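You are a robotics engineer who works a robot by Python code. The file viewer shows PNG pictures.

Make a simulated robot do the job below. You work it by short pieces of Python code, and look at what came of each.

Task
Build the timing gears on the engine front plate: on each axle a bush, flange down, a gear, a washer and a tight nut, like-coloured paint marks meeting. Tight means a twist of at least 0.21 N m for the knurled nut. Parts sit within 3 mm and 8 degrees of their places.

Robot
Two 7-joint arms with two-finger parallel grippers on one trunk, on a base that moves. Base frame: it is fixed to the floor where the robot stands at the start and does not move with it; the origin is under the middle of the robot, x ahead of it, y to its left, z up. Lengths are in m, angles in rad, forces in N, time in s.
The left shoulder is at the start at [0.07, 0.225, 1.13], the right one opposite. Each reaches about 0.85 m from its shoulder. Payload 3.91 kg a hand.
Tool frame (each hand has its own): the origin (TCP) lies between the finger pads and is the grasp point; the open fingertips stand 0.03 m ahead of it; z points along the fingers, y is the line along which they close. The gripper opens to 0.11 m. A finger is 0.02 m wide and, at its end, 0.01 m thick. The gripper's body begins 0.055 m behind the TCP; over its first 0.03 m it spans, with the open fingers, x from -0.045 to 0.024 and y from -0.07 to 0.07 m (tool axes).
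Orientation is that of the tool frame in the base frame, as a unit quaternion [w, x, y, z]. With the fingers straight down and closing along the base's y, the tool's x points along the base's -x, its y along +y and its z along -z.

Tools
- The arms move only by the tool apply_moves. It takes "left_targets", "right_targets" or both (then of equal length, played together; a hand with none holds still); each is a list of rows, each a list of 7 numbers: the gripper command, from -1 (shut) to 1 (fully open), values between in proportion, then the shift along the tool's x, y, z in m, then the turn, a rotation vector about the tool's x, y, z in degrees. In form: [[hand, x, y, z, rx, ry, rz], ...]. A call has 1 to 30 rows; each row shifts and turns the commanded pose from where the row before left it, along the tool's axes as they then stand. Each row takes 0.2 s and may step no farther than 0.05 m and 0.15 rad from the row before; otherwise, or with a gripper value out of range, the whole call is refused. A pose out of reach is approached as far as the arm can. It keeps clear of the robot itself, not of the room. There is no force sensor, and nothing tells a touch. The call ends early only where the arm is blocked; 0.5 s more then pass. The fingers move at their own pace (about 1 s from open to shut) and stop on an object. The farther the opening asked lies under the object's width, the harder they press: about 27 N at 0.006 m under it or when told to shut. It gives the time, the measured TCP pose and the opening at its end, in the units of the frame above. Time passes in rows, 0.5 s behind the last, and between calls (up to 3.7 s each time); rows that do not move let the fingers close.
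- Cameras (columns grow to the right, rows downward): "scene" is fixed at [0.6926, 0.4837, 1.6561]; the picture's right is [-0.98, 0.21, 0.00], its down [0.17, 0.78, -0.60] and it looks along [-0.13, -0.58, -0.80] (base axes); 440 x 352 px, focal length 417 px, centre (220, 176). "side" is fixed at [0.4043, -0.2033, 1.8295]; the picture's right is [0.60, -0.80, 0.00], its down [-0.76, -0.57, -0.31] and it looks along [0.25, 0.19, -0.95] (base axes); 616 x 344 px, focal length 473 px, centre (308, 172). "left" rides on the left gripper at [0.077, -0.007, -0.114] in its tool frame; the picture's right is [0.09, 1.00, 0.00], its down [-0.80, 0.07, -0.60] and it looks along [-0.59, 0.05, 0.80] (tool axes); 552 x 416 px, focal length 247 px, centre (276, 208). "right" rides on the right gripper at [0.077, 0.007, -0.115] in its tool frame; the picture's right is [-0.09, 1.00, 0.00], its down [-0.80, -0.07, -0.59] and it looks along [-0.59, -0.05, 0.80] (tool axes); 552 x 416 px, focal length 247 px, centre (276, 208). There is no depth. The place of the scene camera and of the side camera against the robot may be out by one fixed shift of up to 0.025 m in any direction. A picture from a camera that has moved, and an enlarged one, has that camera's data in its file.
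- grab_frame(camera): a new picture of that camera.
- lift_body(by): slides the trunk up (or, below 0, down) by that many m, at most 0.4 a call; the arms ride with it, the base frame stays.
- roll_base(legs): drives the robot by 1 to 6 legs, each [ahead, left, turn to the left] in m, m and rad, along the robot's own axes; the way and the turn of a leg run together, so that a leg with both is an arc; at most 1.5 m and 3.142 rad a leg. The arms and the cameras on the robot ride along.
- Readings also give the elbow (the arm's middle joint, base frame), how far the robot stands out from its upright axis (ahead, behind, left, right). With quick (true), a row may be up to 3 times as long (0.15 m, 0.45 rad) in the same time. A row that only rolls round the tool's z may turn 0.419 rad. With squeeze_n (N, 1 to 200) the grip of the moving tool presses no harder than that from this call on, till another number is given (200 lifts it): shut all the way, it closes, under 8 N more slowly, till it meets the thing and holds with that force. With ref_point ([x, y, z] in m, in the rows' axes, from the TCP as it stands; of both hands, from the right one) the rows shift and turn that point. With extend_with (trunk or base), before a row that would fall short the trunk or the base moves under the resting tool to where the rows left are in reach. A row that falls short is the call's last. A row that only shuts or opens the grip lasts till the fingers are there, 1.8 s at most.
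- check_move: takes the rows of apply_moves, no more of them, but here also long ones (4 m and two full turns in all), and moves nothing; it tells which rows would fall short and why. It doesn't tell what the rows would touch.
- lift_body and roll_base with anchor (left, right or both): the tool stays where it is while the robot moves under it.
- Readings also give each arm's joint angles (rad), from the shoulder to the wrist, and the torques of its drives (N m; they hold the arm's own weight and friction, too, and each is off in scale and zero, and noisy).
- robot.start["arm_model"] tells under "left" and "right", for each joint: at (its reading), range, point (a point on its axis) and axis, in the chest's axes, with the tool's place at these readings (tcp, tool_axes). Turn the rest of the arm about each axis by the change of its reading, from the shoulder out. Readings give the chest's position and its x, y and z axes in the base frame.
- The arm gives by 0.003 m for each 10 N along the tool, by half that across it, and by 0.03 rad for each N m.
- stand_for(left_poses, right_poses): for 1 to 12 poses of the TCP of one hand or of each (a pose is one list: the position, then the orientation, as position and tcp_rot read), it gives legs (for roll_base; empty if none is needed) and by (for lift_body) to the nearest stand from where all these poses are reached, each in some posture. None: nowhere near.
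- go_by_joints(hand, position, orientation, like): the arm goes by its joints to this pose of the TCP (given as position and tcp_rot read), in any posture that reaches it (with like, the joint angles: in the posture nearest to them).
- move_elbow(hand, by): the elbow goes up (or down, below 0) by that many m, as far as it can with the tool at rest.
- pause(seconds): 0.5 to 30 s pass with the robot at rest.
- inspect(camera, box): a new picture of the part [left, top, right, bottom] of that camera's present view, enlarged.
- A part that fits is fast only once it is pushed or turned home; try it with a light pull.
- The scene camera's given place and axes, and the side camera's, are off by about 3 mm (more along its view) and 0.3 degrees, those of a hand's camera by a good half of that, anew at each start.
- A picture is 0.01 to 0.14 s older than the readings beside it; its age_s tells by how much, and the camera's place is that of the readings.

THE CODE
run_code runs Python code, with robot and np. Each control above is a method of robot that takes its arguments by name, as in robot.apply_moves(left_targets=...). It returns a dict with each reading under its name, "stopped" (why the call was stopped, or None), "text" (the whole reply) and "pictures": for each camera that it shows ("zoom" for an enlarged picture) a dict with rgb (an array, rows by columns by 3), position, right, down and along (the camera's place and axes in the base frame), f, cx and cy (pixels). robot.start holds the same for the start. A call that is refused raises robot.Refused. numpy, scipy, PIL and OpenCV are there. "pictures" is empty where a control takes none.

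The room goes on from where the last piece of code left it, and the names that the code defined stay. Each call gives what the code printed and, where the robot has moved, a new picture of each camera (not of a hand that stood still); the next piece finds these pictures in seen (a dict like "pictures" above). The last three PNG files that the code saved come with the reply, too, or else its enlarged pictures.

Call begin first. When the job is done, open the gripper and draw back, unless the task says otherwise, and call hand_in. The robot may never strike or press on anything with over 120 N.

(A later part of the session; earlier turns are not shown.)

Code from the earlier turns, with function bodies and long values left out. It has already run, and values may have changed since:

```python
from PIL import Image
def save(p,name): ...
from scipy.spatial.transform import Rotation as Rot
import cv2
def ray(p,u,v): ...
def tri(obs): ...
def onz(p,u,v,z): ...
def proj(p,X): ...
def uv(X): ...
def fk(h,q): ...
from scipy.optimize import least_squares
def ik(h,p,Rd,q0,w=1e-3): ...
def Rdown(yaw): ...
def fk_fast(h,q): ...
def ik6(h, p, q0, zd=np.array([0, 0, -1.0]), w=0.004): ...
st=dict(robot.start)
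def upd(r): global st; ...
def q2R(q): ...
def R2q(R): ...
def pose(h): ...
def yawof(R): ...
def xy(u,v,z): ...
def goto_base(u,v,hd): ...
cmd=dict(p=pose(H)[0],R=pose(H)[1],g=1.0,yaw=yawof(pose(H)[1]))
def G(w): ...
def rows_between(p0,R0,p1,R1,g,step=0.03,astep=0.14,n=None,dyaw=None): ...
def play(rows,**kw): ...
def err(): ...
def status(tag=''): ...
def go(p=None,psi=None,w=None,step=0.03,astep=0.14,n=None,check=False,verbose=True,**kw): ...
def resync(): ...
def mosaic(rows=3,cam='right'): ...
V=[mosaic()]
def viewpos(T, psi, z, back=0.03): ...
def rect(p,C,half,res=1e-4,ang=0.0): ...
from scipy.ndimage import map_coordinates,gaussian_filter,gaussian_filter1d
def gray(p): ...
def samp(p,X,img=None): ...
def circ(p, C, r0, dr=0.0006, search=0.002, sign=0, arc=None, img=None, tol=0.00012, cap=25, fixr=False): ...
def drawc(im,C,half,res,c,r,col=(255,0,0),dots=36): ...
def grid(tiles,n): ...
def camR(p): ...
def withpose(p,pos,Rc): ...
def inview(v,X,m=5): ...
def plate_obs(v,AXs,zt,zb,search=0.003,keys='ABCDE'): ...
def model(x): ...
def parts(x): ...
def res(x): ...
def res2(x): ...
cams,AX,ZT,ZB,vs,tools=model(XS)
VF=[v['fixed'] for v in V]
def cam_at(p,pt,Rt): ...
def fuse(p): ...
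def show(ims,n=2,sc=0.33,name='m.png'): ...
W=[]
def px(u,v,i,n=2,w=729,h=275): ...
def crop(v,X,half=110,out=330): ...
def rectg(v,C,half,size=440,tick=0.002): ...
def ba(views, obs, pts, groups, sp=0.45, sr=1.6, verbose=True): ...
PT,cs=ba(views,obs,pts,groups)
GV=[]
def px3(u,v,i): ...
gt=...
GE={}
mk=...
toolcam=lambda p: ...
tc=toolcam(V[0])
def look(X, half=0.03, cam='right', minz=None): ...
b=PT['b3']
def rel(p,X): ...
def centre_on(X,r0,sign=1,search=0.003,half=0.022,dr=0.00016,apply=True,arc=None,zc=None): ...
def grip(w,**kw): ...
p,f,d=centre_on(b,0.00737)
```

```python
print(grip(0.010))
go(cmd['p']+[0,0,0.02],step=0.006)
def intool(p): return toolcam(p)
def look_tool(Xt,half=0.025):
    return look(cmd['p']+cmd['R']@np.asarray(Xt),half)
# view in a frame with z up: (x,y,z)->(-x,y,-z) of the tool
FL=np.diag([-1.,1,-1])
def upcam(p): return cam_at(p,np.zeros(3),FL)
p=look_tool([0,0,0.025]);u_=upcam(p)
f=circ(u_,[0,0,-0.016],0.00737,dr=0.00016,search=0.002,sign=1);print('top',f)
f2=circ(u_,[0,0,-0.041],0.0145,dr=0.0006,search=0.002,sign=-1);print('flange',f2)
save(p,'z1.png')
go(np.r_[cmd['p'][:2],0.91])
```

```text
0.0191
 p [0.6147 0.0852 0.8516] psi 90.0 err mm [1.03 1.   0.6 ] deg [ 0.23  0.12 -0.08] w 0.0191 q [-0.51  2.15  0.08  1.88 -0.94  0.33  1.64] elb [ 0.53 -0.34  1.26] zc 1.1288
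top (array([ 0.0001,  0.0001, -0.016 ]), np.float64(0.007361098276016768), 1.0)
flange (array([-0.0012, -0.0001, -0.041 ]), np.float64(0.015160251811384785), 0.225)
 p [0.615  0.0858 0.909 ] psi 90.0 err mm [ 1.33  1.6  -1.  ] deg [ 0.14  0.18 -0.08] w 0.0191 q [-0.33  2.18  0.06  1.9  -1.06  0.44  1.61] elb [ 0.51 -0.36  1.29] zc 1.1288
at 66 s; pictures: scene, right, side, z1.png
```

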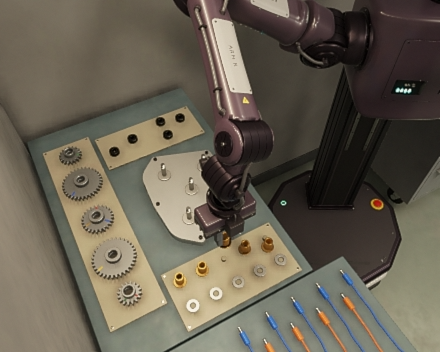

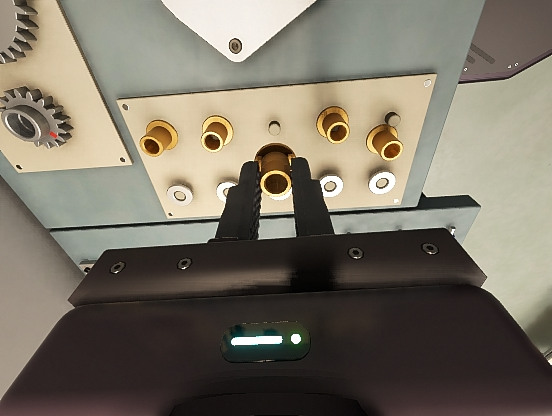

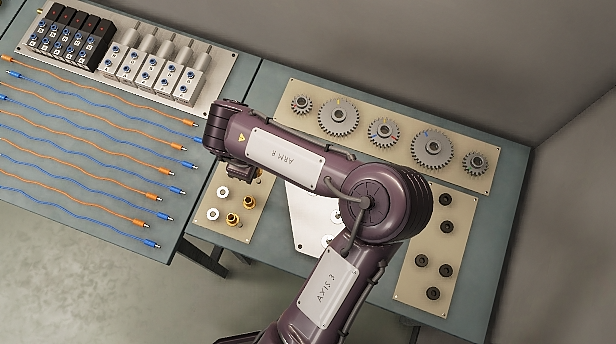

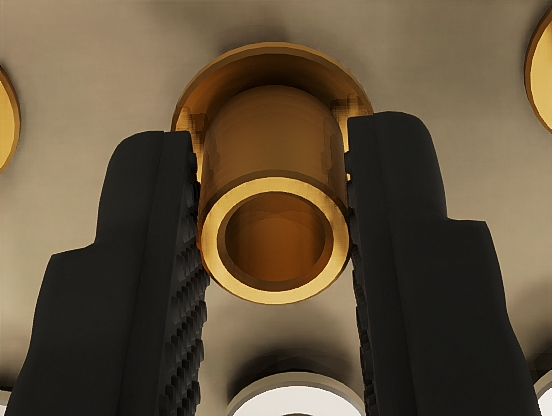

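```python
from scipy.ndimage import binary_fill_holes,label
def blob(v,C,half=0.011,res_=1e-4):
    im=rect(v,C,half,res_).astype(float).mean(2);n=im.shape[0]
    edge=np.r_[im[0],im[-1],im[:,0],im[:,-1]]
    if (edge==0).any(): return None
    bg=np.percentile(edge,70);m=binary_fill_holes(im<0.45*bg);lab,nl=label(m)
    l=lab[n//2,n//2]
    if l==0: return None
    m=lab==l
    if m[0].any() or m[-1].any() or m[:,0].any() or m[:,-1].any(): return None
    yy,xx=np.nonzero(m);r=np.sqrt(m.sum()/np.pi)*res_
    return np.array([C[0]+(xx.mean()+.5)*res_-half,C[1]+half-(yy.mean()+.5)*res_,C[2]]),r
BOLT={}
for j,(u,v_) in enumerate([(249,102),(393,19),(545,78),(348,227),(475,216)]):
    C=onz(VF[8],(u+.5)/.33,(v_+.5)/.33,0.803);o=[]
    for v in VF:
        if inview(v,C,40):
            f=blob(v,C)
            if f and 0.004<f[1]<0.0065: o.append((v,*proj(v,f[0])))
    X,e=tri(o);BOLT[j]=X;print(j,X,len(o),np.round(np.array(e)*1e3,2))
def locate(keys='ABCDE',boss=True,rows=2,extra=None,verbose=True,v=None):
    if v is None: v=fuse(mosaic(rows))
    cur=v
    for it in range(2):
        obs=[];sr=0.003 if it==0 else 0.0008
        for j,X in BOLT.items():
            if inview(cur,X,30):
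                f=blob(cur,X)
                if f and 0.004<f[1]<0.0065 and np.linalg.norm(f[0]-X)<sr+0.001: obs.append(('b%d'%j,X,proj(cur,f[0]),0.5))
        for k in keys:
            X=np.r_[AX[k],ZB]
            if boss and inview(cur,X):
                f=circ(cur,X,0.01645,dr=0.00016,search=sr,sign=-1)
                if f and f[2]>0.45 and abs(f[1]-0.01645)<0.00025: obs.append((k+'b',X,proj(cur,f[0]),0.35))
            X=np.r_[AX[k],ZT]
            if inview(cur,X,30) and (it==1 or not boss):
                f=circ(cur,X,0.00397,search=sr if it else 0.002,fixr=True)
                if f: f=circ(cur,f[0],0.00397,dr=0.0,search=0.0002)
                if f and f[2]>0.7 and abs(f[1]-0.00397)<0.00009: obs.append((k+'t',X,proj(cur,f[0]),0.35))
        def mod(a):
            pt=v['tool'][0]+a[:3]/1e3;Rt=Rot.from_rotvec(a[3:]/1e3).as_matrix()@v['tool'][1]
            c=cam_at(v,pt,Rt);c['tool']=(pt,Rt);return c
        def fn(a):
            c=mod(a);return np.r_[np.concatenate([(proj(c,X)-U)/s_ for _,X,U,s_ in obs]+[np.zeros(0)]),a[:3]/1.0,a[3:]/3.0]
        s=least_squares(fn,np.zeros(6),loss='cauchy' if it else 'soft_l1',f_scale=2);cur=mod(s.x)
    sd=np.sqrt(np.diag(np.linalg.inv(s.jac.T@s.jac)));pt,Rt=cur['tool']
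    if verbose: print('locate',[o[0] for o in obs],'max res',np.round(np.abs(s.fun[:-6]).max(),1) if obs else None,'tool-cmd mm',np.round((pt-cmd['p'])*1e3,2),'deg',np.round(np.degrees(Rot.from_matrix(Rt@cmd['R'].T).as_rotvec()),2),'sd',np.round(sd,2))
    return cur
go(np.r_[AX['C'],0.91],psi=120,verbose=False)
go(np.r_[AX['C'],0.897])
L=locate()
show([L],1,0.6)
```

```text
0 [0.6573 0.0274 0.8018] 4 [0.05 0.1  0.16 0.04]
1 [ 0.7424 -0.0853  0.8022] 4 [0.06 0.18 0.07 0.18]
2 [ 0.7313 -0.2262  0.8022] 4 [0.1  0.11 0.05 0.08]
3 [ 0.5502 -0.0842  0.8018] 10 [0.24 0.05 0.08 0.04 0.02 0.09 0.09 0.09 0.04 0.21]
4 [ 0.5939 -0.2205  0.8016] 7 [0.03 0.09 0.1  0.19 0.3  0.55 0.12]
 p [ 0.6547 -0.1105  0.8967] psi 120.0 err mm [ 0.84  0.55 -0.3 ] deg [ 0.08  0.21 -0.34] w 0.0191 q [ 0.46  2.35 -0.95  2.19 -0.91  0.38  0.74] elb [ 0.41 -0.48  1.31] zc 1.1301
locate ['b1', 'b4', 'Ab', 'Bb', 'Bt', 'Cb', 'Db', 'Dt', 'Eb', 'Et'] max res 6.0 tool-cmd mm [0.23 0.45 0.18] deg [-0.11 -0.04 -0.24] sd [0.08 0.06 0.08 0.73 1.02 0.32]
at 69 s; pictures: scene, right, side, m.png
```

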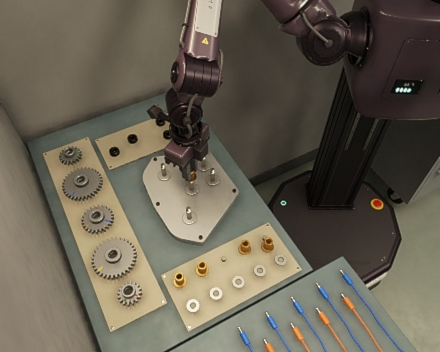

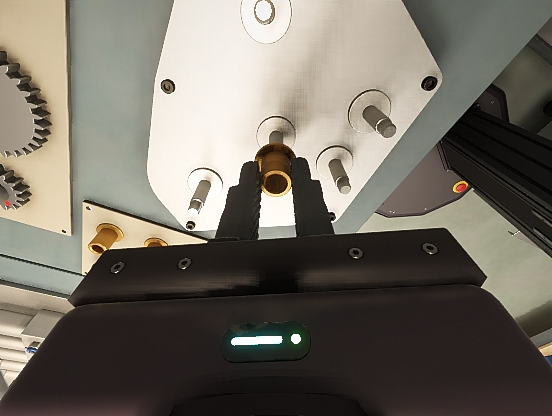

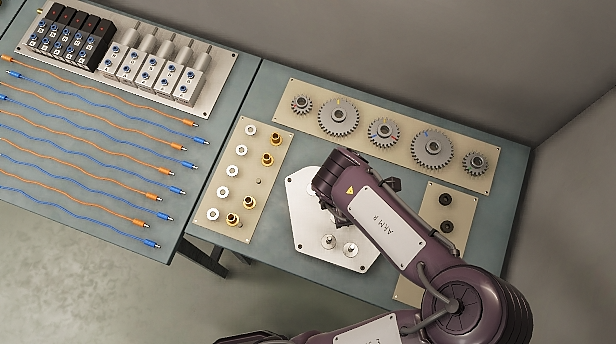

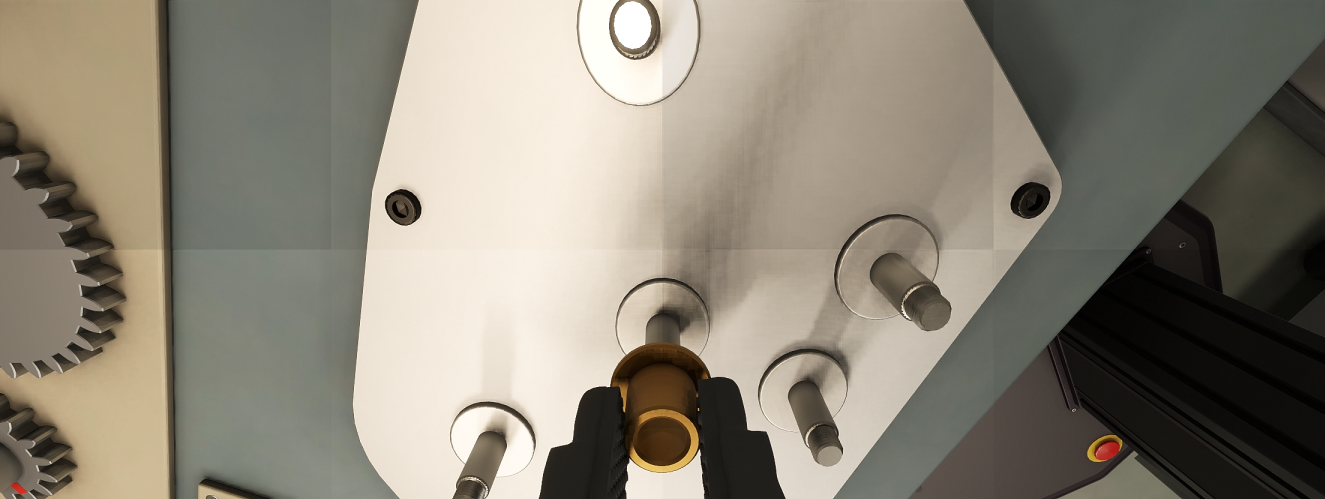

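```python
def held_bush():
    p=look_tool([0,0,0.025]);f=circ(upcam(p),[0,0,-0.016],0.00737,dr=0.00016,search=0.002,sign=1)
    return np.array([-f[0][0],f[0][1],0.016]),f[1],f[2],p
def correct(L,k,off=np.zeros(3),z=None,gain=1.0,**kw):
    pt,Rt=L['tool'];e=AX[k]-(pt+Rt@off)[:2]
    print('  off axis mm',np.round(-e*1e3,2),'true z',round(pt[2],4))
    return go(np.r_[cmd['p'][:2]+gain*e,cmd['p'][2] if z is None else z],verbose=False,**kw)
off=np.array([0,0,0.044])
for z in (0.884,0.872,0.858,0.849):
    correct(L,'C',off,z,step=0.004);L=locate()
print(held_bush()[:3]);status()
p=look(np.r_[AX['C'],0.815],0.03);save(p,'z1.png')
```

```text
off axis mm [0.26 0.37] true z 0.8972
locate ['b1', 'b4', 'Ab', 'Bb', 'Bt', 'Cb', 'Db', 'Eb', 'Et'] max res 7.5 tool-cmd mm [ 1.03  0.71 -0.22] deg [-0.1  -0.04 -0.27] sd [0.07 0.05 0.07 0.69 0.96 0.32]
  off axis mm [0.8  0.27] true z 0.8838
locate ['b1', 'b4', 'Ab', 'Bb', 'Db', 'Eb', 'Et'] max res 2.1 tool-cmd mm [ 1.04  1.05 -0.68] deg [-0.07 -0.03 -0.28] sd [0.11 0.06 0.07 0.85 1.39 0.39]
  off axis mm [0.   0.36] true z 0.8713
locate ['b1', 'b4', 'Bb', 'Cb', 'Ct', 'Db', 'Eb', 'Et'] max res 3.2 tool-cmd mm [ 0.81  1.33 -0.37] deg [-0.14 -0.07 -0.27] sd [0.06 0.05 0.08 0.94 0.97 0.44]
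  off axis mm [-0.2   0.23] true z 0.8576
locate ['b1', 'b4', 'Bb', 'Ct', 'Db', 'Eb', 'Et'] max res 3.5 tool-cmd mm [0.85 1.23 0.41] deg [-0.12 -0.01 -0.24] sd [0.05 0.04 0.07 0.96 0.93 0.43]
(array([-0.    ,  0.0001,  0.016 ]), np.float64(0.007367133592641081), 0.7666666666666667)
 p [ 0.654  -0.111   0.8486] psi 120.0 err mm [ 1.01  1.27 -0.4 ] deg [ 0.19  0.17 -0.34] w 0.0191 q [ 0.42  2.24 -1.03  2.16 -0.84  0.25  0.74] elb [ 0.44 -0.47  1.29] zc 1.1301
at 73 s; pictures: scene, right, side, z1.png
```

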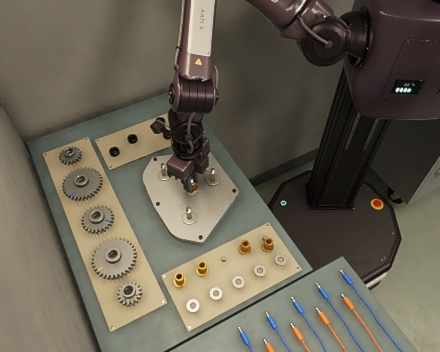

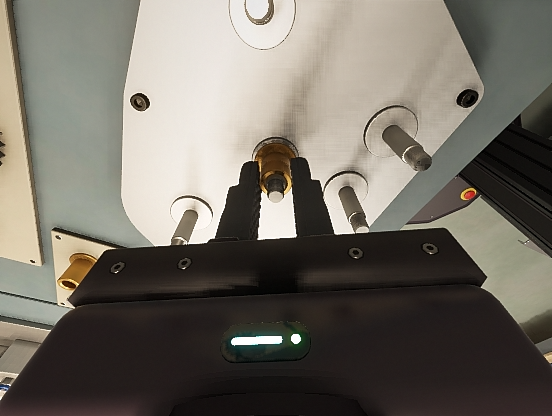

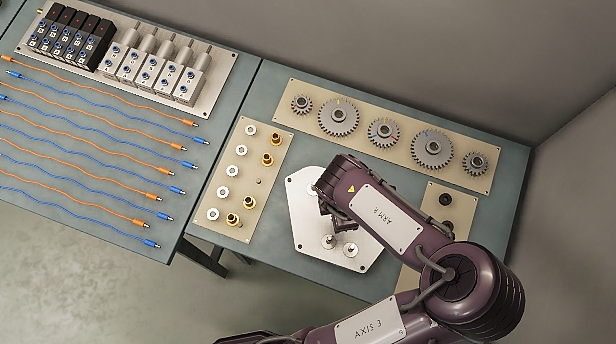

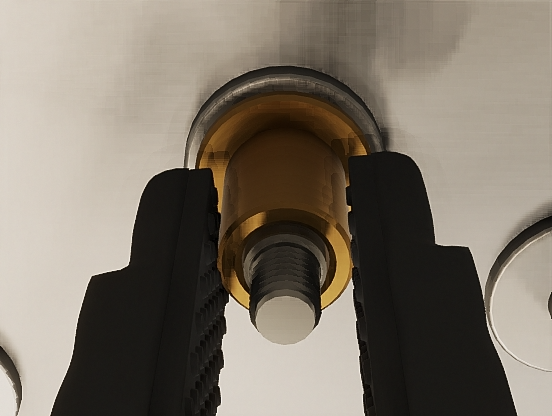

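```python
for z in (0.848,0.847,0.846,0.845):
    go(np.r_[cmd['p'][:2],z],verbose=False);L=locate(verbose=False);hb=held_bush()
    print(z,'true',np.round(L['tool'][0]*1e3,2),'bush',np.round(hb[0]*1e3,2),round(hb[1]*1e3,3),st['right_joint torques'])
    if L['tool'][0][2]-z>0.0012: break
```

```text
0.848 true [ 653.46 -111.05  848.61] bush [-0.02  0.05 16.  ] 7.369 [1.01, 7.44, 4.86, -1.74, -0.02, -0.03, -0.12]
0.847 true [ 653.45 -111.03  848.6 ] bush [-0.02  0.05 16.  ] 7.366 [0.93, 6.73, 4.54, -1.39, 0.07, -0.03, -0.15]
at 74 s; pictures: scene, side, 315_zoom.png, 316_zoom.png, 317_zoom.png
```

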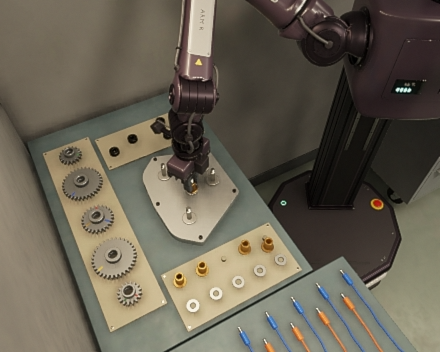

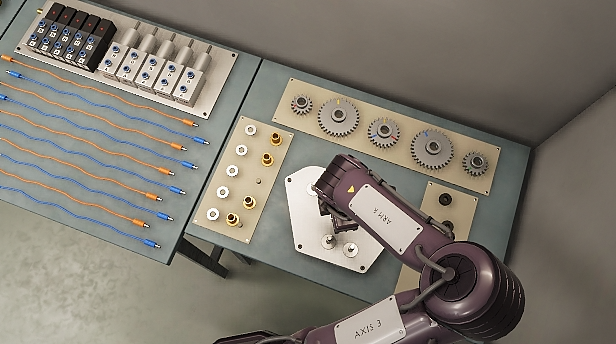

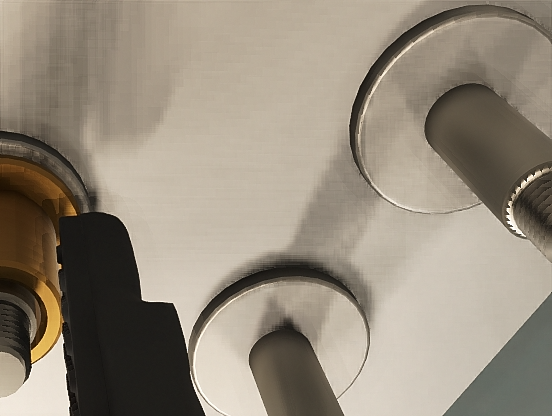

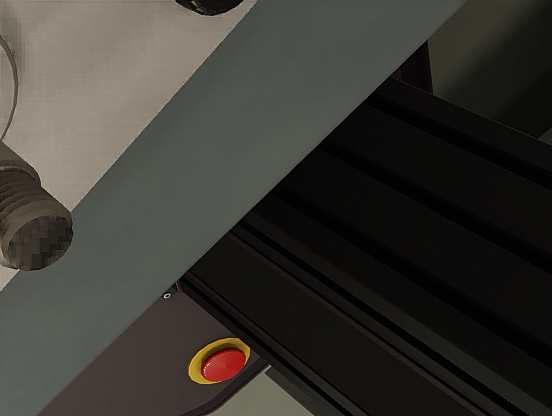

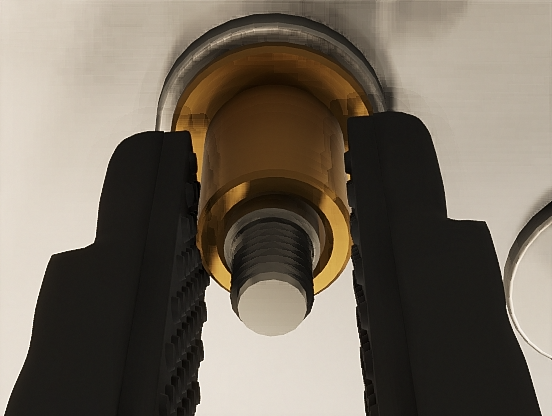

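```python
grip(0.036)
go(np.r_[cmd['p'][:2],0.90],step=0.015)
L=locate()
f=circ(L,np.r_[AX['C'],0.8326],0.00737,dr=0.00016,search=0.002,sign=1);print(f,(f[0][:2]-AX['C'])*1e3)
Image.fromarray(crop(L,np.r_[AX['C'],0.822],130,600)).save('z1.png')
```

```text
p [ 0.6535 -0.1114  0.9001] psi 120.0 err mm [0.51 0.87 0.1 ] deg [-0.06  0.15  0.27] w 0.0359 q [ 0.47  2.36 -0.94  2.19 -0.91  0.38  0.73] elb [ 0.41 -0.48  1.31] zc 1.13
locate ['b1', 'b4', 'Ab', 'Bb', 'Bt', 'Cb', 'Ct', 'Db', 'Eb', 'Et'] max res 6.1 tool-cmd mm [-0.04  1.04  0.55] deg [-0.13 -0.02  0.24] sd [0.07 0.06 0.08 0.75 0.91 0.33]
(array([ 0.6534, -0.111 ,  0.8326]), np.float64(0.007369594522857661), 0.6916666666666667) [-0.409   0.0711]
at 76 s; pictures: scene, right, side, z1.png
```

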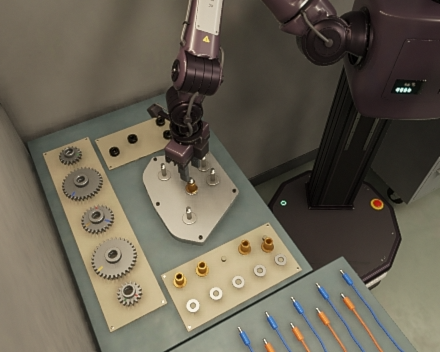

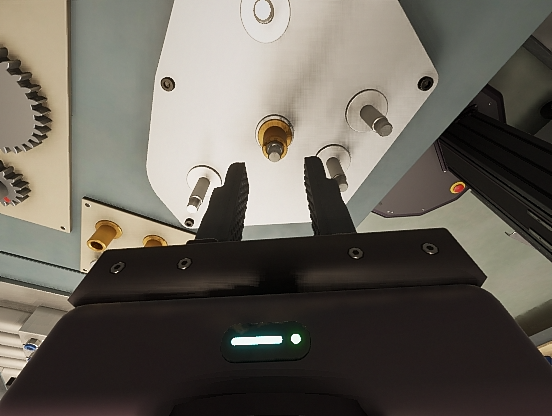

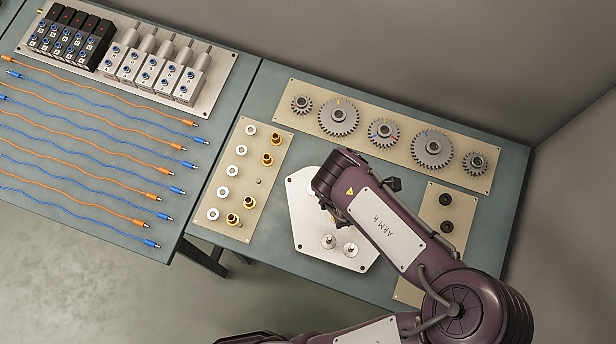

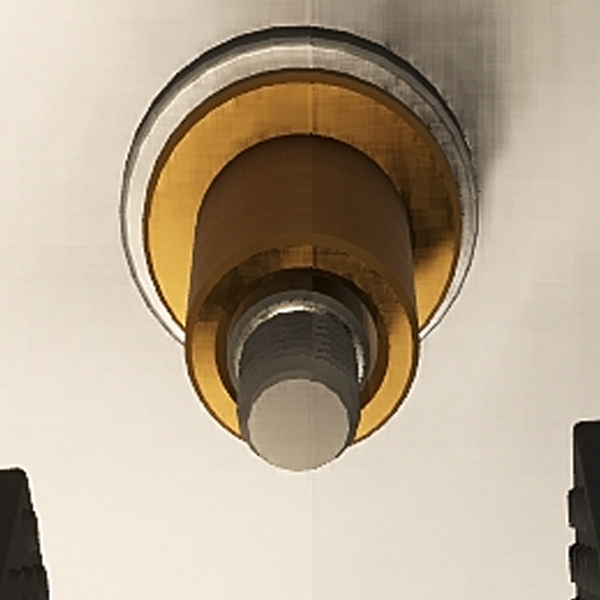

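```python
ZS=0.915
def pick_bush(k,psi=90):
    b=PT['b%d'%k]
    go(np.r_[cmd['p'][:2],ZS],verbose=False)
    go(np.r_[b[:2],ZS],psi=psi,w=0.036,verbose=False)
    go(np.r_[b[:2],0.85],verbose=False)
    p,f,d=centre_on(b,0.00737)
    assert f[2]>0.6 and np.linalg.norm(d)<0.004
    go(np.r_[(cmd['p']+d)[:2],0.831],step=0.007,verbose=False)
    p,f,d=centre_on(b,0.00737)
    assert np.linalg.norm(d)<0.002
    w=grip(0.010);assert 0.017<w<0.021,w
    go(cmd['p']+[0,0,0.02],step=0.006,verbose=False)
    go(np.r_[cmd['p'][:2],ZS],verbose=False)
    hb=held_bush();print('held',w,np.round(hb[0]*1e3,2),round(hb[1]*1e3,3),hb[2]);assert hb[2]>0.6 and np.linalg.norm(hb[0][:2])<0.0015
    return hb
def place_bush(k,psi,hb):
    off=np.array([hb[0][0],hb[0][1],0.0454])
    go(np.r_[AX[k],ZS],psi=psi,verbose=False)
    go(np.r_[AX[k],0.898],verbose=False);L=locate()
    for z in (0.884,0.872,0.858,0.8475):
        assert abs(L['tool'][0][2]-cmd['p'][2])<0.002
        correct(L,k,off,z,step=0.004);L=locate(verbose=False)
    print('seat',np.round(L['tool'][0]*1e3,2),np.round((L['tool'][0][:2]-AX[k])*1e3,2),held_bush()[:3])
    assert L['tool'][0][2]<0.8505
    grip(0.036);go(np.r_[cmd['p'][:2],0.90],step=0.015,verbose=False)
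    L=locate(verbose=False)
    f=circ(L,np.r_[AX[k],0.8326],0.00737,dr=0.00016,search=0.002,sign=1);print('placed',k,(f[0][:2]-AX[k])*1e3,f[1:])
    status();return crop(L,np.r_[AX[k],0.822],130,400)
ims=[]
hb=pick_bush(2);ims.append(place_bush('A',80,hb))
hb=pick_bush(1);ims.append(place_bush('B',40,hb))
Image.fromarray(grid(ims,2)).save('z1.png')
```

```text
seen [666.98 101.4  815.02] r 7.379 q 1.00 in tool [-0.12  1.47 34.3 ]
seen [667.72 100.76 815.02] r 7.340 q 1.00 in tool [ 1.15 -0.52 15.45]
held 0.0191 [ 0.94  0.01 16.  ] 7.377 1.0
locate ['b1', 'b3', 'Ab', 'Cb', 'Ct'] max res 1.6 tool-cmd mm [ 0.73  1.28 -1.11] deg [0.01 0.07 0.24] sd [0.09 0.08 0.16 1.1  1.02 0.52]
  off axis mm [0.78 0.36] true z 0.8969
  off axis mm [-0.45 -0.22] true z 0.8834
  off axis mm [-0.3   0.19] true z 0.8715
  off axis mm [-0.05  0.1 ] true z 0.8581
seat [673.68 -28.6  848.24] [-0.12  0.86] (array([0.001, 0.   , 0.016]), np.float64(0.007398461197429062), 0.8)
placed A [-0.084  -0.2963] (np.float64(0.007365660370468084), 0.7)
 p [ 0.6738 -0.0297  0.9001] psi 80.0 err mm [-0.02  0.19  0.1 ] deg [ 0.17 -0.15  0.21] w 0.036 q [ 0.32  2.08 -0.61  1.98 -1.15  0.34  1.47] elb [ 0.48 -0.46  1.26] zc 1.1286
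seen [721.29 117.12 815.02] r 7.414 q 1.00 in tool [ 0.31 -0.91 35.05]
seen [720.59 116.62 815.02] r 7.367 q 1.00 in tool [ 0.24  0.87 15.43]
held 0.0189 [ 0.7  0.  16. ] 7.366 1.0
locate ['b2', 'b3', 'Cb', 'Ct', 'Db', 'Dt', 'Eb', 'Et'] max res 2.1 tool-cmd mm [ 0.75  0.46 -1.14] deg [ 0.17 -0.24  0.14] sd [0.07 0.09 0.12 0.85 0.76 0.5 ]
  off axis mm [0.56 0.01] true z 0.8969
  off axis mm [-1.26 -0.31] true z 0.8836
  off axis mm [ 0.15 -0.28] true z 0.8723
  off axis mm [ 0.19 -0.3 ] true z 0.8582
seat [ 714.61 -168.57  848.63] [0.03 0.54] (array([ 0.0007, -0.    ,  0.016 ]), np.float64(0.007400781134021069), 0.725)
placed B [-0.2491 -0.0481] (np.float64(0.007380311821784526), 0.75)
 p [ 0.7138 -0.168   0.8997] psi 40.0 err mm [-1.15  0.23 -0.3 ] deg [ 0.21 -0.15  0.22] w 0.0361 q [ 0.66  2.33 -1.16  2.   -1.03  0.39  1.82] elb [ 0.4  -0.51  1.29] zc 1.1295
at 111 s; pictures: scene, right, side, z1.png
```

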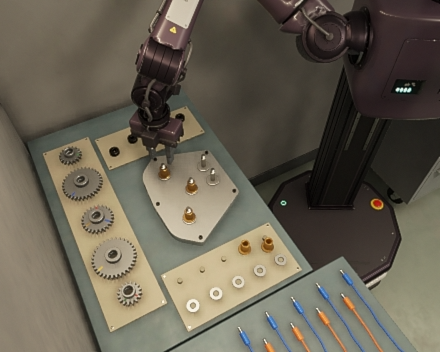

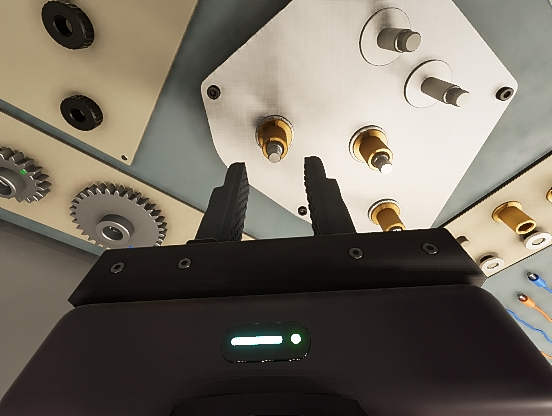

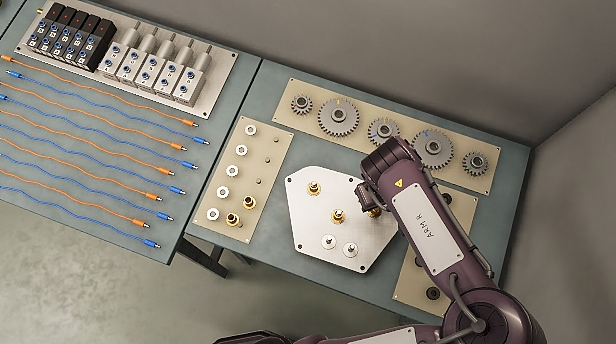

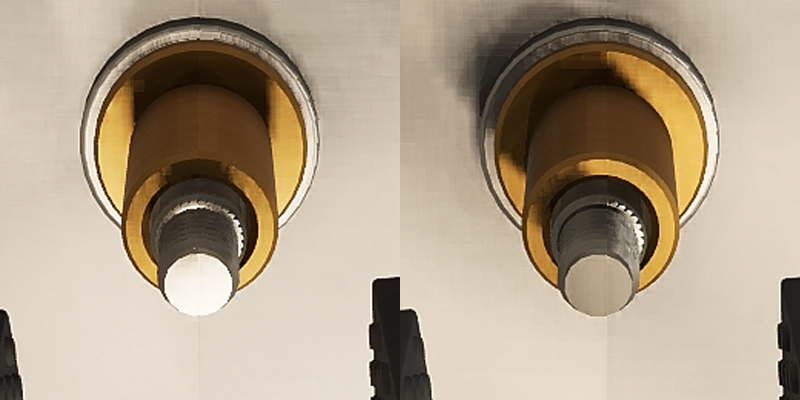

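```python
ims=[]
hb=pick_bush(4);ims.append(place_bush('E',150,hb))
hb=pick_bush(5);ims.append(place_bush('D',170,hb))
Image.fromarray(grid(ims,2)).save('z1.png')
```

```text
seen [562.26  70.38 815.02] r 7.362 q 1.00 in tool [ 0.36  0.04 34.96]
seen [562.96  70.84 815.02] r 7.362 q 1.00 in tool [-0.28 -0.77 15.69]
held 0.0191 [-0.46  0.   16.  ] 7.397 1.0
locate ['b0', 'b4', 'Ab', 'At', 'Cb', 'Ct', 'Db', 'Dt', 'Eb'] max res 1.1 tool-cmd mm [-0.24 -0.1  -1.38] deg [-0.28 -0.02  0.16] sd [0.1  0.07 0.11 0.78 0.98 0.46]
  off axis mm [-0.67 -0.22] true z 0.8966
  off axis mm [0.47 0.32] true z 0.8827
  off axis mm [-0.09  0.19] true z 0.8716
  off axis mm [-0.19 -0.11] true z 0.8574
seat [ 610.59 -177.11  847.99] [ 0.07 -0.32] (array([-0.0004, -0.    ,  0.016 ]), np.float64(0.007425358753630936), 0.7666666666666667)
placed E [ 0.0938 -0.4539] (np.float64(0.007379632066189261), 0.7833333333333333)
 p [ 0.6114 -0.1767  0.8984] psi 150.0 err mm [ 0.39  0.29 -1.6 ] deg [0.13 0.1  0.09] w 0.0361 q [ 0.93  2.47 -1.23  2.38 -1.14  0.27  0.05] elb [ 0.35 -0.55  1.27] zc 1.1307
Traceback (most recent call last):
  File "code36", line 4, in <module>
    hb=pick_bush(5);ims.append(place_bush('D',170,hb))
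  File "code35", line 8, in pick_bush
    p,f,d=centre_on(b,0.00737)
          ~~~~~~~~~^^^^^^^^^^^
  File "code29", line 4, in centre_on
    p=look(X,half);f=circ(p,X,r0,dr=dr,search=search,sign=sign,arc=arc)
                     ~~~~^^^^^^^^^^^^^^^^^^^^^^^^^^^^^^^^^^^^^^^^^^^^^^
  File "code19", line 20, in circ
    _,c,r=best;c=c.copy()
                 ^^^^^^
AttributeError: 'NoneType' object has no attribute 'copy'
at 134 s; pictures: scene, right, side, 530_zoom.png, 531_zoom.png, 535_zoom.png
```

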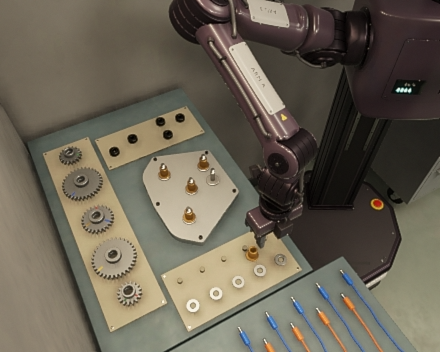

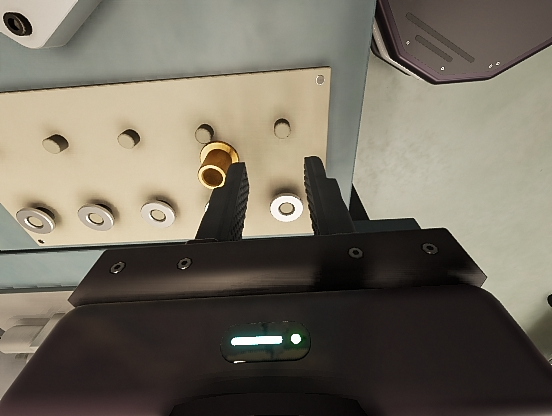

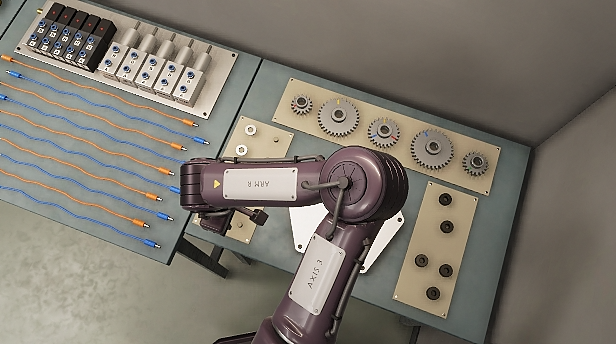

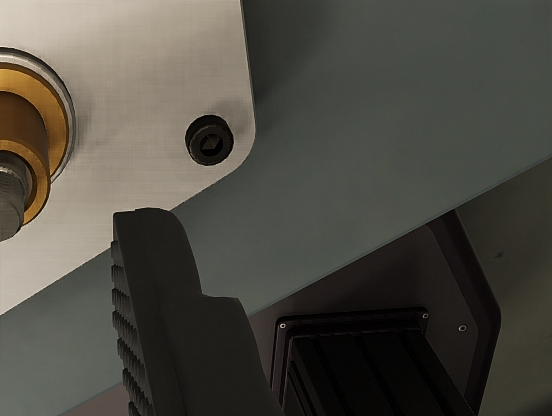

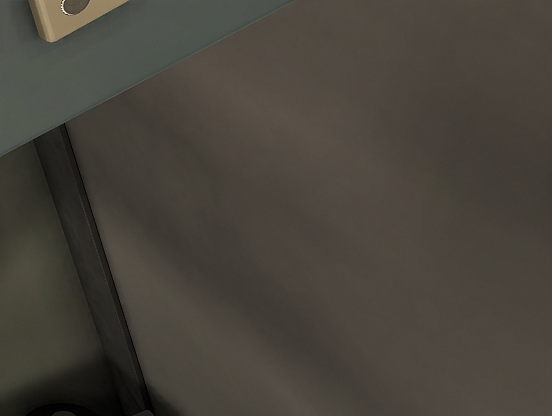

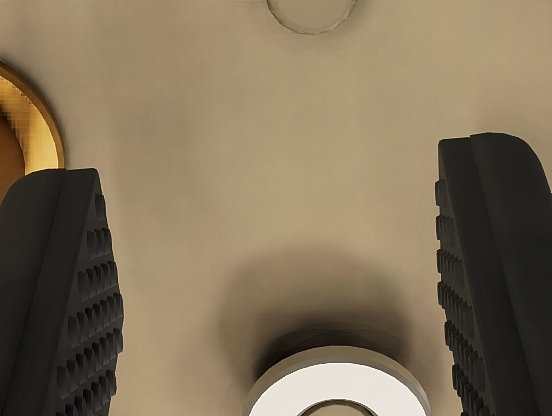

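```python
go(np.r_[cmd['p'][:2],0.89],verbose=False)
m=fuse(mosaic(2))
pr0=fuse(dict(seen['right'])) 
X=onz(cam_at(dict(f=247.15,cx=276.,cy=208.),np.r_[PT['b5'][:2],0.85],cmd['R']),211,177,0.815);print(X)
f=circ(m,X,0.00737,dr=0.00016,search=0.004,sign=1);print(f,(f[0]-PT['b5'])*1e3)
for k in range(1,6):
    g=circ(m,PT['w%d'%k],0.0071,dr=0.00016,search=0.003,sign=1) if inview(m,PT['w%d'%k],20) else None
    print(k,None if g is None else (np.round((g[0]-PT['w%d'%k])*1e3,2),g[2]))
show([m],1,0.6)
```

```text
[0.5515 0.0907 0.815 ]
(array([0.556 , 0.0929, 0.815 ]), np.float64(0.0076225967154325905), 0.25) [46.6758 17.0445 -0.0209]
1 (array([-0.99, -1.37,  0.  ]), 0.725)
2 (array([ 0.01, -0.3 ,  0.  ]), 0.75)
3 (array([ 0.07, -0.06,  0.  ]), 0.8833333333333333)
4 (array([0.18, 0.1 , 0.  ]), 0.2)
5 (array([-0.14,  0.41,  0.  ]), 1.0)
at 135 s; pictures: scene, right, side, m.png
```

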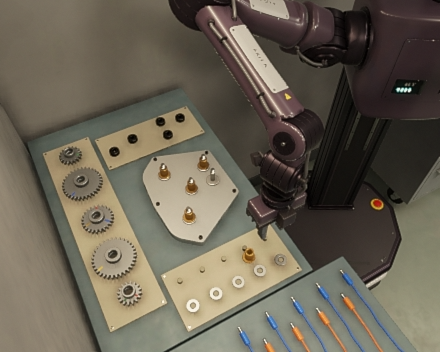

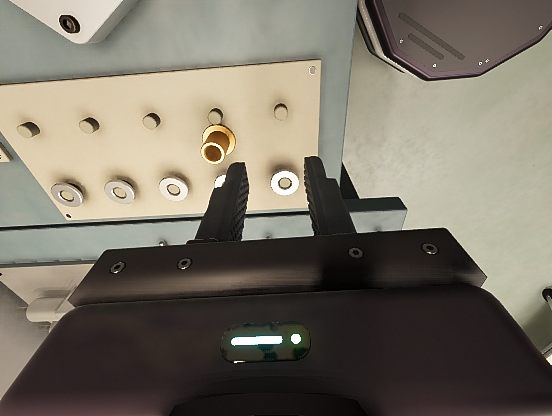

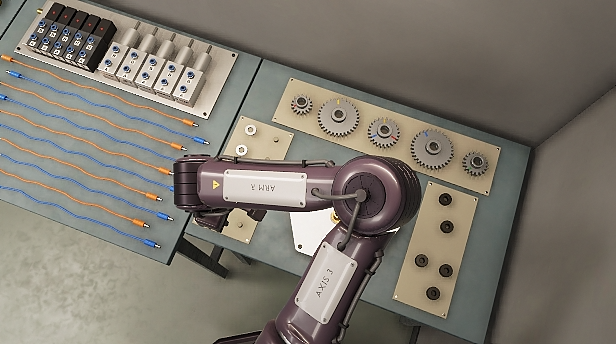

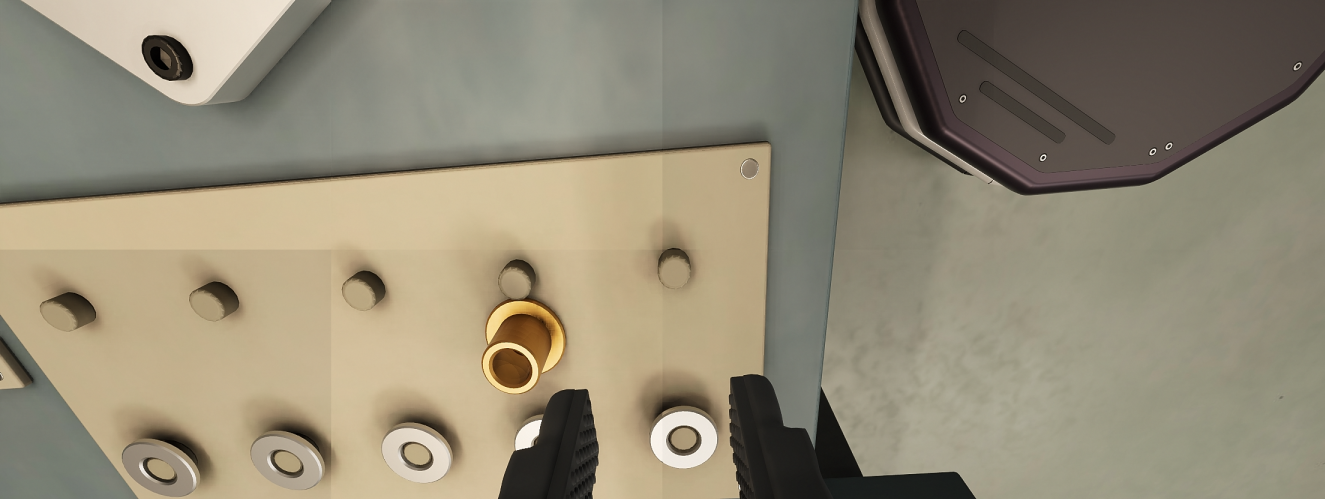

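```python
X=onz(m,511/.6,368/.6,0.815);print(X)
def track(X):
    p=look(X,0.035);f=circ(p,X,0.00737,dr=0.00016,search=0.008,sign=1);print(st['clock'],np.round(f[0]*1e3,2),round(f[1]*1e3,2),f[2]);return f[0],p
X,p=track(X)
for i in range(3):
    upd(robot.pause(seconds=1.0));X,p=track(X)
save(p,'z1.png')
```

```text
[0.5584 0.0923 0.815 ]
135.2 [558.46  92.56 815.  ] 7.33 1.0
136.2 [558.36  92.69 815.  ] 7.36 1.0
137.2 [558.38  92.68 815.  ] 7.36 1.0
138.2 [558.38  92.67 815.  ] 7.36 1.0
at 138 s; pictures: scene, side, z1.png
```

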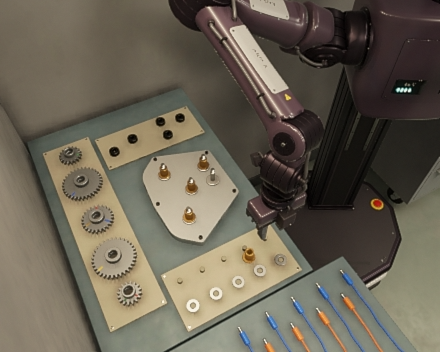

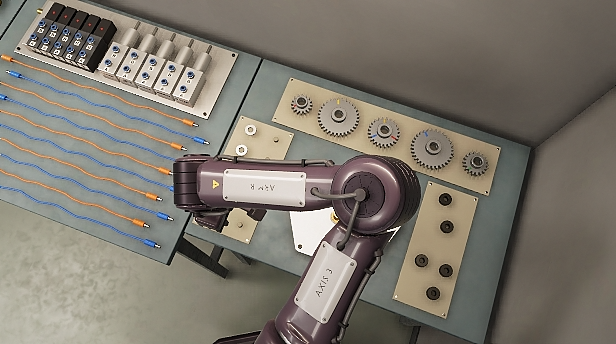

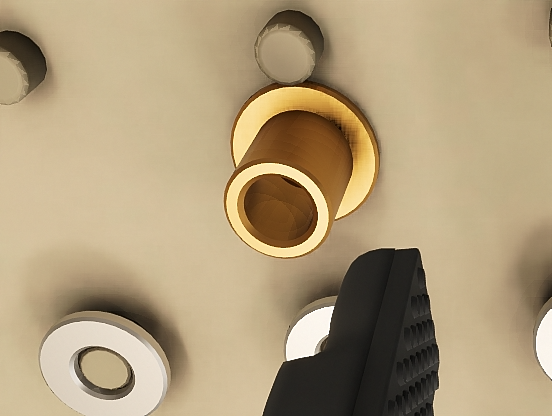

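```python
PT['b5']=X.copy()
hb=pick_bush(5);im=place_bush('D',170,hb)
Image.fromarray(im).save('z1.png')
```

```text
seen [557.57  92.47 815.  ] r 7.387 q 1.00 in tool [-0.13  1.53 34.61]
seen [558.1   92.76 815.  ] r 7.384 q 1.00 in tool [ 0.01 -0.64 14.98]
held 0.0193 [-0.4  -0.07 16.  ] 7.454 1.0
locate ['b0', 'b4', 'Ab', 'At', 'Cb', 'Ct', 'Db', 'Eb'] max res 1.0 tool-cmd mm [ 0.64  0.15 -1.77] deg [0.11 0.06 0.29] sd [0.07 0.07 0.08 0.69 0.83 0.33]
  off axis mm [0.2  0.25] true z 0.8962
  off axis mm [-0.2  -0.74] true z 0.8824
  off axis mm [-0.74  0.14] true z 0.8709
  off axis mm [-0.74  0.13] true z 0.8568
seat [ 596.1  -127.72  846.95] [-0.16  0.12] (array([-0.0003, -0.0001,  0.016 ]), np.float64(0.007464086066403683), 0.775)
placed D [0.3914 0.1314] (np.float64(0.007375620272958994), 0.7583333333333333)
 p [ 0.5972 -0.1283  0.8984] psi 170.0 err mm [-0.55 -0.67 -1.6 ] deg [0.11 0.01 0.29] w 0.0362 q [ 0.75  2.36 -1.03  2.4  -1.09  0.28 -0.09] elb [ 0.39 -0.53  1.28] zc 1.1295
at 155 s; pictures: scene, right, side, z1.png
```

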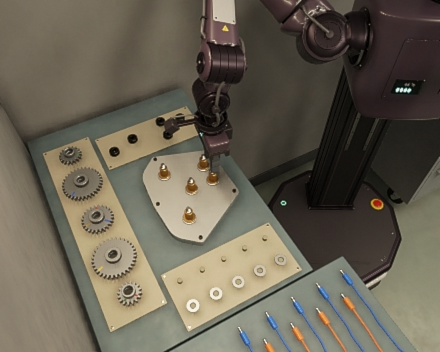

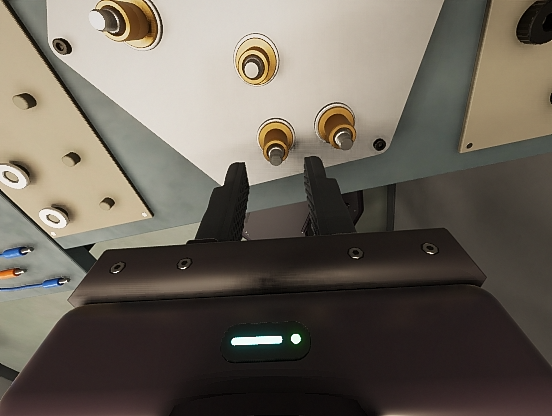

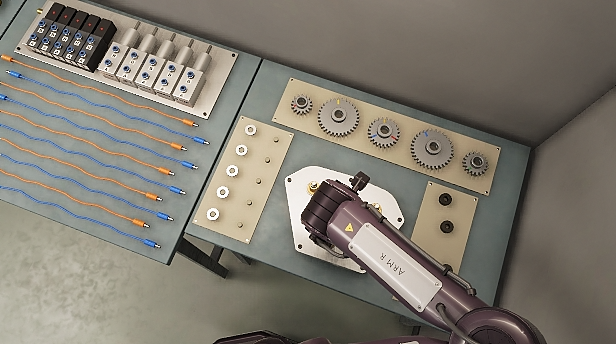

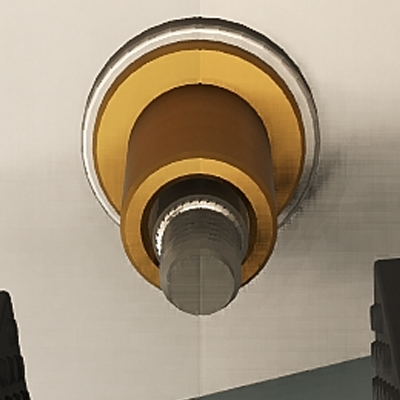

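```python
NT=dict(g16=16,gY=32,gI=24,gB=32,g18=18)
def outline(N,m=0.003,ha=1.0,hf=1.25,th_=0.0,pa=20,ns=7):
    # flank points (r,phi) and normals for a gear with a tooth centred at angle 0; th_: thinning of a tooth
    rp=N*m/2;al=np.radians(pa);rb=rp*np.cos(al);inv=lambda a:np.tan(a)-a
    r=np.linspace(rp-0.75*m,rp+ha*m-0.0004,ns)
    half=lambda r:(np.pi*m/2-th_)/(2*rp)+inv(al)-inv(np.arccos(np.minimum(rb/r,1)))
    P_=[];Nn=[]
    for t in range(N):
        for s_ in(1,-1):
            a=2*np.pi*t/N+s_*half(r);a2=2*np.pi*t/N+s_*half(r+1e-5)
            p=np.stack([r*np.cos(a),r*np.sin(a)],-1);p2=np.stack([(r+1e-5)*np.cos(a2),(r+1e-5)*np.sin(a2)],-1)
            d=(p2-p);d/=np.linalg.norm(d,axis=1)[:,None];P_.append(p);Nn.append(s_*np.stack([-d[:,1],d[:,0]],-1))
    return np.vstack(P_),np.vstack(Nn)
def R2(a): return np.array([[np.cos(a),-np.sin(a)],[np.sin(a),np.cos(a)]])
def colmask(im,c):
    r,g,b=[im[...,i].astype(float) for i in range(3)]
    if c=='r': return (r>1.9*g)&(r>1.9*b)&(r>50)
    if c=='g': return (g>1.45*r)&(g>1.4*b)&(g>35)
    if c=='b': return (b>1.6*r)&(b>1.25*g)&(b>45)
    if c=='y': return (b<0.4*g)&(g>0.76*r)&(r>70)
def mark(v,C,c,R_):
    res_=1.5e-4;half=R_;im=rect(v,C,half,res_);m=colmask(im,c);lab,n=label(m)
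    if n==0: return None
    sz=np.bincount(lab.ravel())[1:];m=lab==sz.argmax()+1;yy,xx=np.nonzero(m)
    half2=half;x=(xx+.5)*res_-half;y=half-(yy+.5)*res_
    if len(x)<60: return None
    return np.degrees(np.arctan2(y.mean(),x.mean())),np.hypot(x.mean(),y.mean()),len(x)*res_**2*1e6
MK=dict(g16='rg',gY='y',gI='rby',gB='b',g18='g')
HR=dict(g16=0.0111,gY=0.0111,gI=0.0111,gB=0.0111,g18=0.0111)
gviews=GV+[W[2],VF[9]]
obs=[];pts={k:np.r_[GE[k][:2],0.8115] for k in GE};groups={k:'h' for k in GE}
for i,v in enumerate(gviews):
    for k,X in pts.items():
        if not inview(v,X,30): continue
        f=circ(v,X,0.0112,dr=0.0003,search=0.003,sign=0)
        if f and f[2]>0.6: obs.append((i,k,proj(v,f[0])));print(i,k,round(f[1]*1e3,2),round(f[2],2),end=' | ')
print()
GP,gcs=ba(gviews,obs,pts,groups,sp=0.7)
for k in GE:
    for i,v in enumerate(gcs):
        if any(o[0]==i and o[1]==k for o in obs):
            print(k,i,[(c,np.round(mark(v,np.r_[GP[k][:2],0.7985],c,NT[k]*0.0015),3)) for c in MK[k] if mark(v,np.r_[GP[k][:2],0.7985],c,NT[k]*0.0015)])
```

```text
0 g16 11.16 0.97 | 0 gY 11.14 0.98 | 1 g16 11.09 0.95 | 1 gY 11.12 0.97 | 1 gI 11.16 0.98 | 2 gI 11.14 0.97 | 2 gB 11.2 0.97 | 3 gB 11.18 0.96 | 3 g18 11.2 0.97 | 4 g16 11.12 0.98 | 4 gY 11.14 0.98 | 5 gI 11.16 0.98 | 
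g16 [830.69 122.07 812.06] 3
gY [857.08  31.2  812.06] 3
gI [889.05 -79.02 812.06] 3
gB [ 922.84 -193.79  812.06] 2
g18 [ 952.37 -294.62  812.06] 1
z sd {'h': np.float64(0.56)} rms px 0.044603909954797884
g16 0 [('r', array([144.959,   0.017,  23.692]))]
g16 1 [('r', array([144.54 ,   0.018,  22.5  ]))]
g16 4 [('r', array([145.605,   0.017,  22.635])), ('g', array([55.125,  0.018, 17.82 ]))]
gY 0 [('y', array([35.684,  0.039, 47.722]))]
gY 1 [('y', array([35.979,  0.039, 45.022]))]
gY 4 [('y', array([35.01 ,  0.038, 53.145]))]
gI 1 [('r', array([-87.975,   0.027,  51.097])), ('b', array([150.924,   0.026,  48.262])), ('y', array([30.524,  0.028, 35.055]))]
gI 2 [('r', array([-87.949,   0.026,  50.355])), ('b', array([150.54 ,   0.026,  48.105])), ('y', array([31.183,  0.03 , 20.925]))]
gI 5 [('r', array([-87.824,   0.026,  49.815])), ('b', array([150.728,   0.026,  47.52 ])), ('y', array([31.039,  0.029, 26.325]))]
gB 2 [('b', array([55.772,  0.038, 49.5  ]))]
gB 3 [('b', array([56.056,  0.039, 48.015]))]
g18 3 [('g', array([166.151,   0.02 ,  23.287]))]
at 155 s; pictures: none, as the robot has not moved
```

```python
def gearfit(v,C,N,ang,search=0.0009,asearch=2.0,thin=0.0004,fit_thin=False,mask=None):
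    # ang: direction (deg) of one tooth centre; returns centre on plane C[2], angle, thinning, inlier share
    C=np.array(C,float);h=0.00015
    def geom(c,a,t):
        P_,Nn=outline(N,th_=t);Rm=R2(np.radians(a));return P_@Rm.T+c[:2],Nn@Rm.T
    to3=lambda P_:np.concatenate([P_,np.full(P_.shape[:-1]+(1,),C[2])],-1)
    best=(-1,);g=np.arange(-search,search+1e-9,0.00015);gx,gy=np.meshgrid(g,g);dd=np.stack([gx.ravel(),gy.ravel()],-1)
    for a in ang+np.arange(-asearch,asearch+1e-9,np.degrees(0.00015/(N*0.0015))):
        P_,Nn=geom(C,a,thin);P_,Nn=P_[::2],Nn[::2]
        d=np.abs(samp(v,to3(dd[:,None]+P_+Nn*h))-samp(v,to3(dd[:,None]+P_-Nn*h)))
        s_=np.nansum(np.minimum(d,15),1);i=s_.argmax()
        if s_[i]>best[0]: best=(s_[i],dd[i],a)
    c=C[:2]+best[1];a=best[2];t=thin
    for it in range(3):
        P_,Nn=geom(c,a,t);ss=np.arange(-0.00042,0.000421,0.00003)
        pr_=samp(v,to3(P_[:,None]+Nn[:,None]*ss[None,:,None]));ok=~np.isnan(pr_).any(1);pr_=np.nan_to_num(pr_)
        d=np.abs(gaussian_filter1d(pr_,2,axis=1,order=1))*np.exp(-(ss/0.0004)**2);i=d.argmax(1);ok&=(d.max(1)>0.3)&(i>1)&(i<len(ss)-2)
        E=P_+Nn*ss[i][:,None]
        def fn(x):
            P2,N2=geom(x[:2]/1e3,x[2],x[3]/1e3 if fit_thin else thin);return ((E-P2)*N2).sum(1)[ok]/0.0001
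        s_=least_squares(fn,np.r_[c*1e3,a,t*1e3],loss='cauchy',f_scale=0.8);c=s_.x[:2]/1e3;a=s_.x[2];t=s_.x[3]/1e3 if fit_thin else thin
    return np.r_[c,C[2]],a,t,float((np.abs(s_.fun)<1).sum()/len(ok))
def geardraw(v,c,N,a,t,size=480):
    half=N*0.0015+0.006;res_=2*half/size;im=rect(v,c,half,res_).copy();P_,_=outline(N,th_=t);P_=P_@R2(np.radians(a)).T
    for x,y in P_: cv2.circle(im,(int(round(((x+half)/res_-.5)*16)),int(round(((half-y)/res_-.5)*16))),8,(255,0,0),-1,cv2.LINE_AA,4)
    return im[:size,:size]
A0=dict(g16=145,gY=35.6,gI=-88.5+7.5,gB=55.9,g18=166+10)
ims=[]
for k,i in [('g16',0),('g16',4),('gY',1),('gY',4),('gI',1),('gI',5),('gB',2),('gB',3),('g18',3)]:
    v=gcs[i];c,a,t,q=gearfit(v,np.r_[GP[k][:2],0.7985],NT[k],A0[k],fit_thin=True,thin=0.0008,search=0.0012)
    o,d=ray(v,*proj(v,c));tt=((GP[k][:2]-o[:2])@d[:2])/(d[:2]@d[:2])
    print(k,i,np.round((c[:2]-GP[k][:2])*1e3,2),round(a,2),round(t*1e3,2),round(q,2),'z',round((o+tt*d)[2],4))
    ims.append(geardraw(v,c,NT[k],a,t))
Image.fromarray(grid([ims[j] for j in (0,1,2,4,6,8)],3)).save('m.png')
```

```text
g16 0 [0.1  0.22] 146.07 0.88 0.51 z 0.7989
g16 4 [ 0.11 -0.02] 146.15 0.81 0.57 z 0.7987
gY 1 [0.03 0.12] 36.06 1.01 0.58 z 0.7987
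gY 4 [ 0.2  -0.11] 36.15 0.86 0.69 z 0.7987
gI 1 [ 0.04 -0.04] -81.39 0.82 0.62 z 0.7986
gI 5 [0.06 0.06] -81.23 0.92 0.54 z 0.7986
gB 2 [ 0.08 -0.06] 56.3 0.91 0.56 z 0.7986
gB 3 [0.05 0.14] 56.21 0.92 0.58 z 0.7987
g18 3 [ 0.03 -0.02] 176.29 0.69 0.69 z 0.7985
at 155 s; pictures: m.png
```

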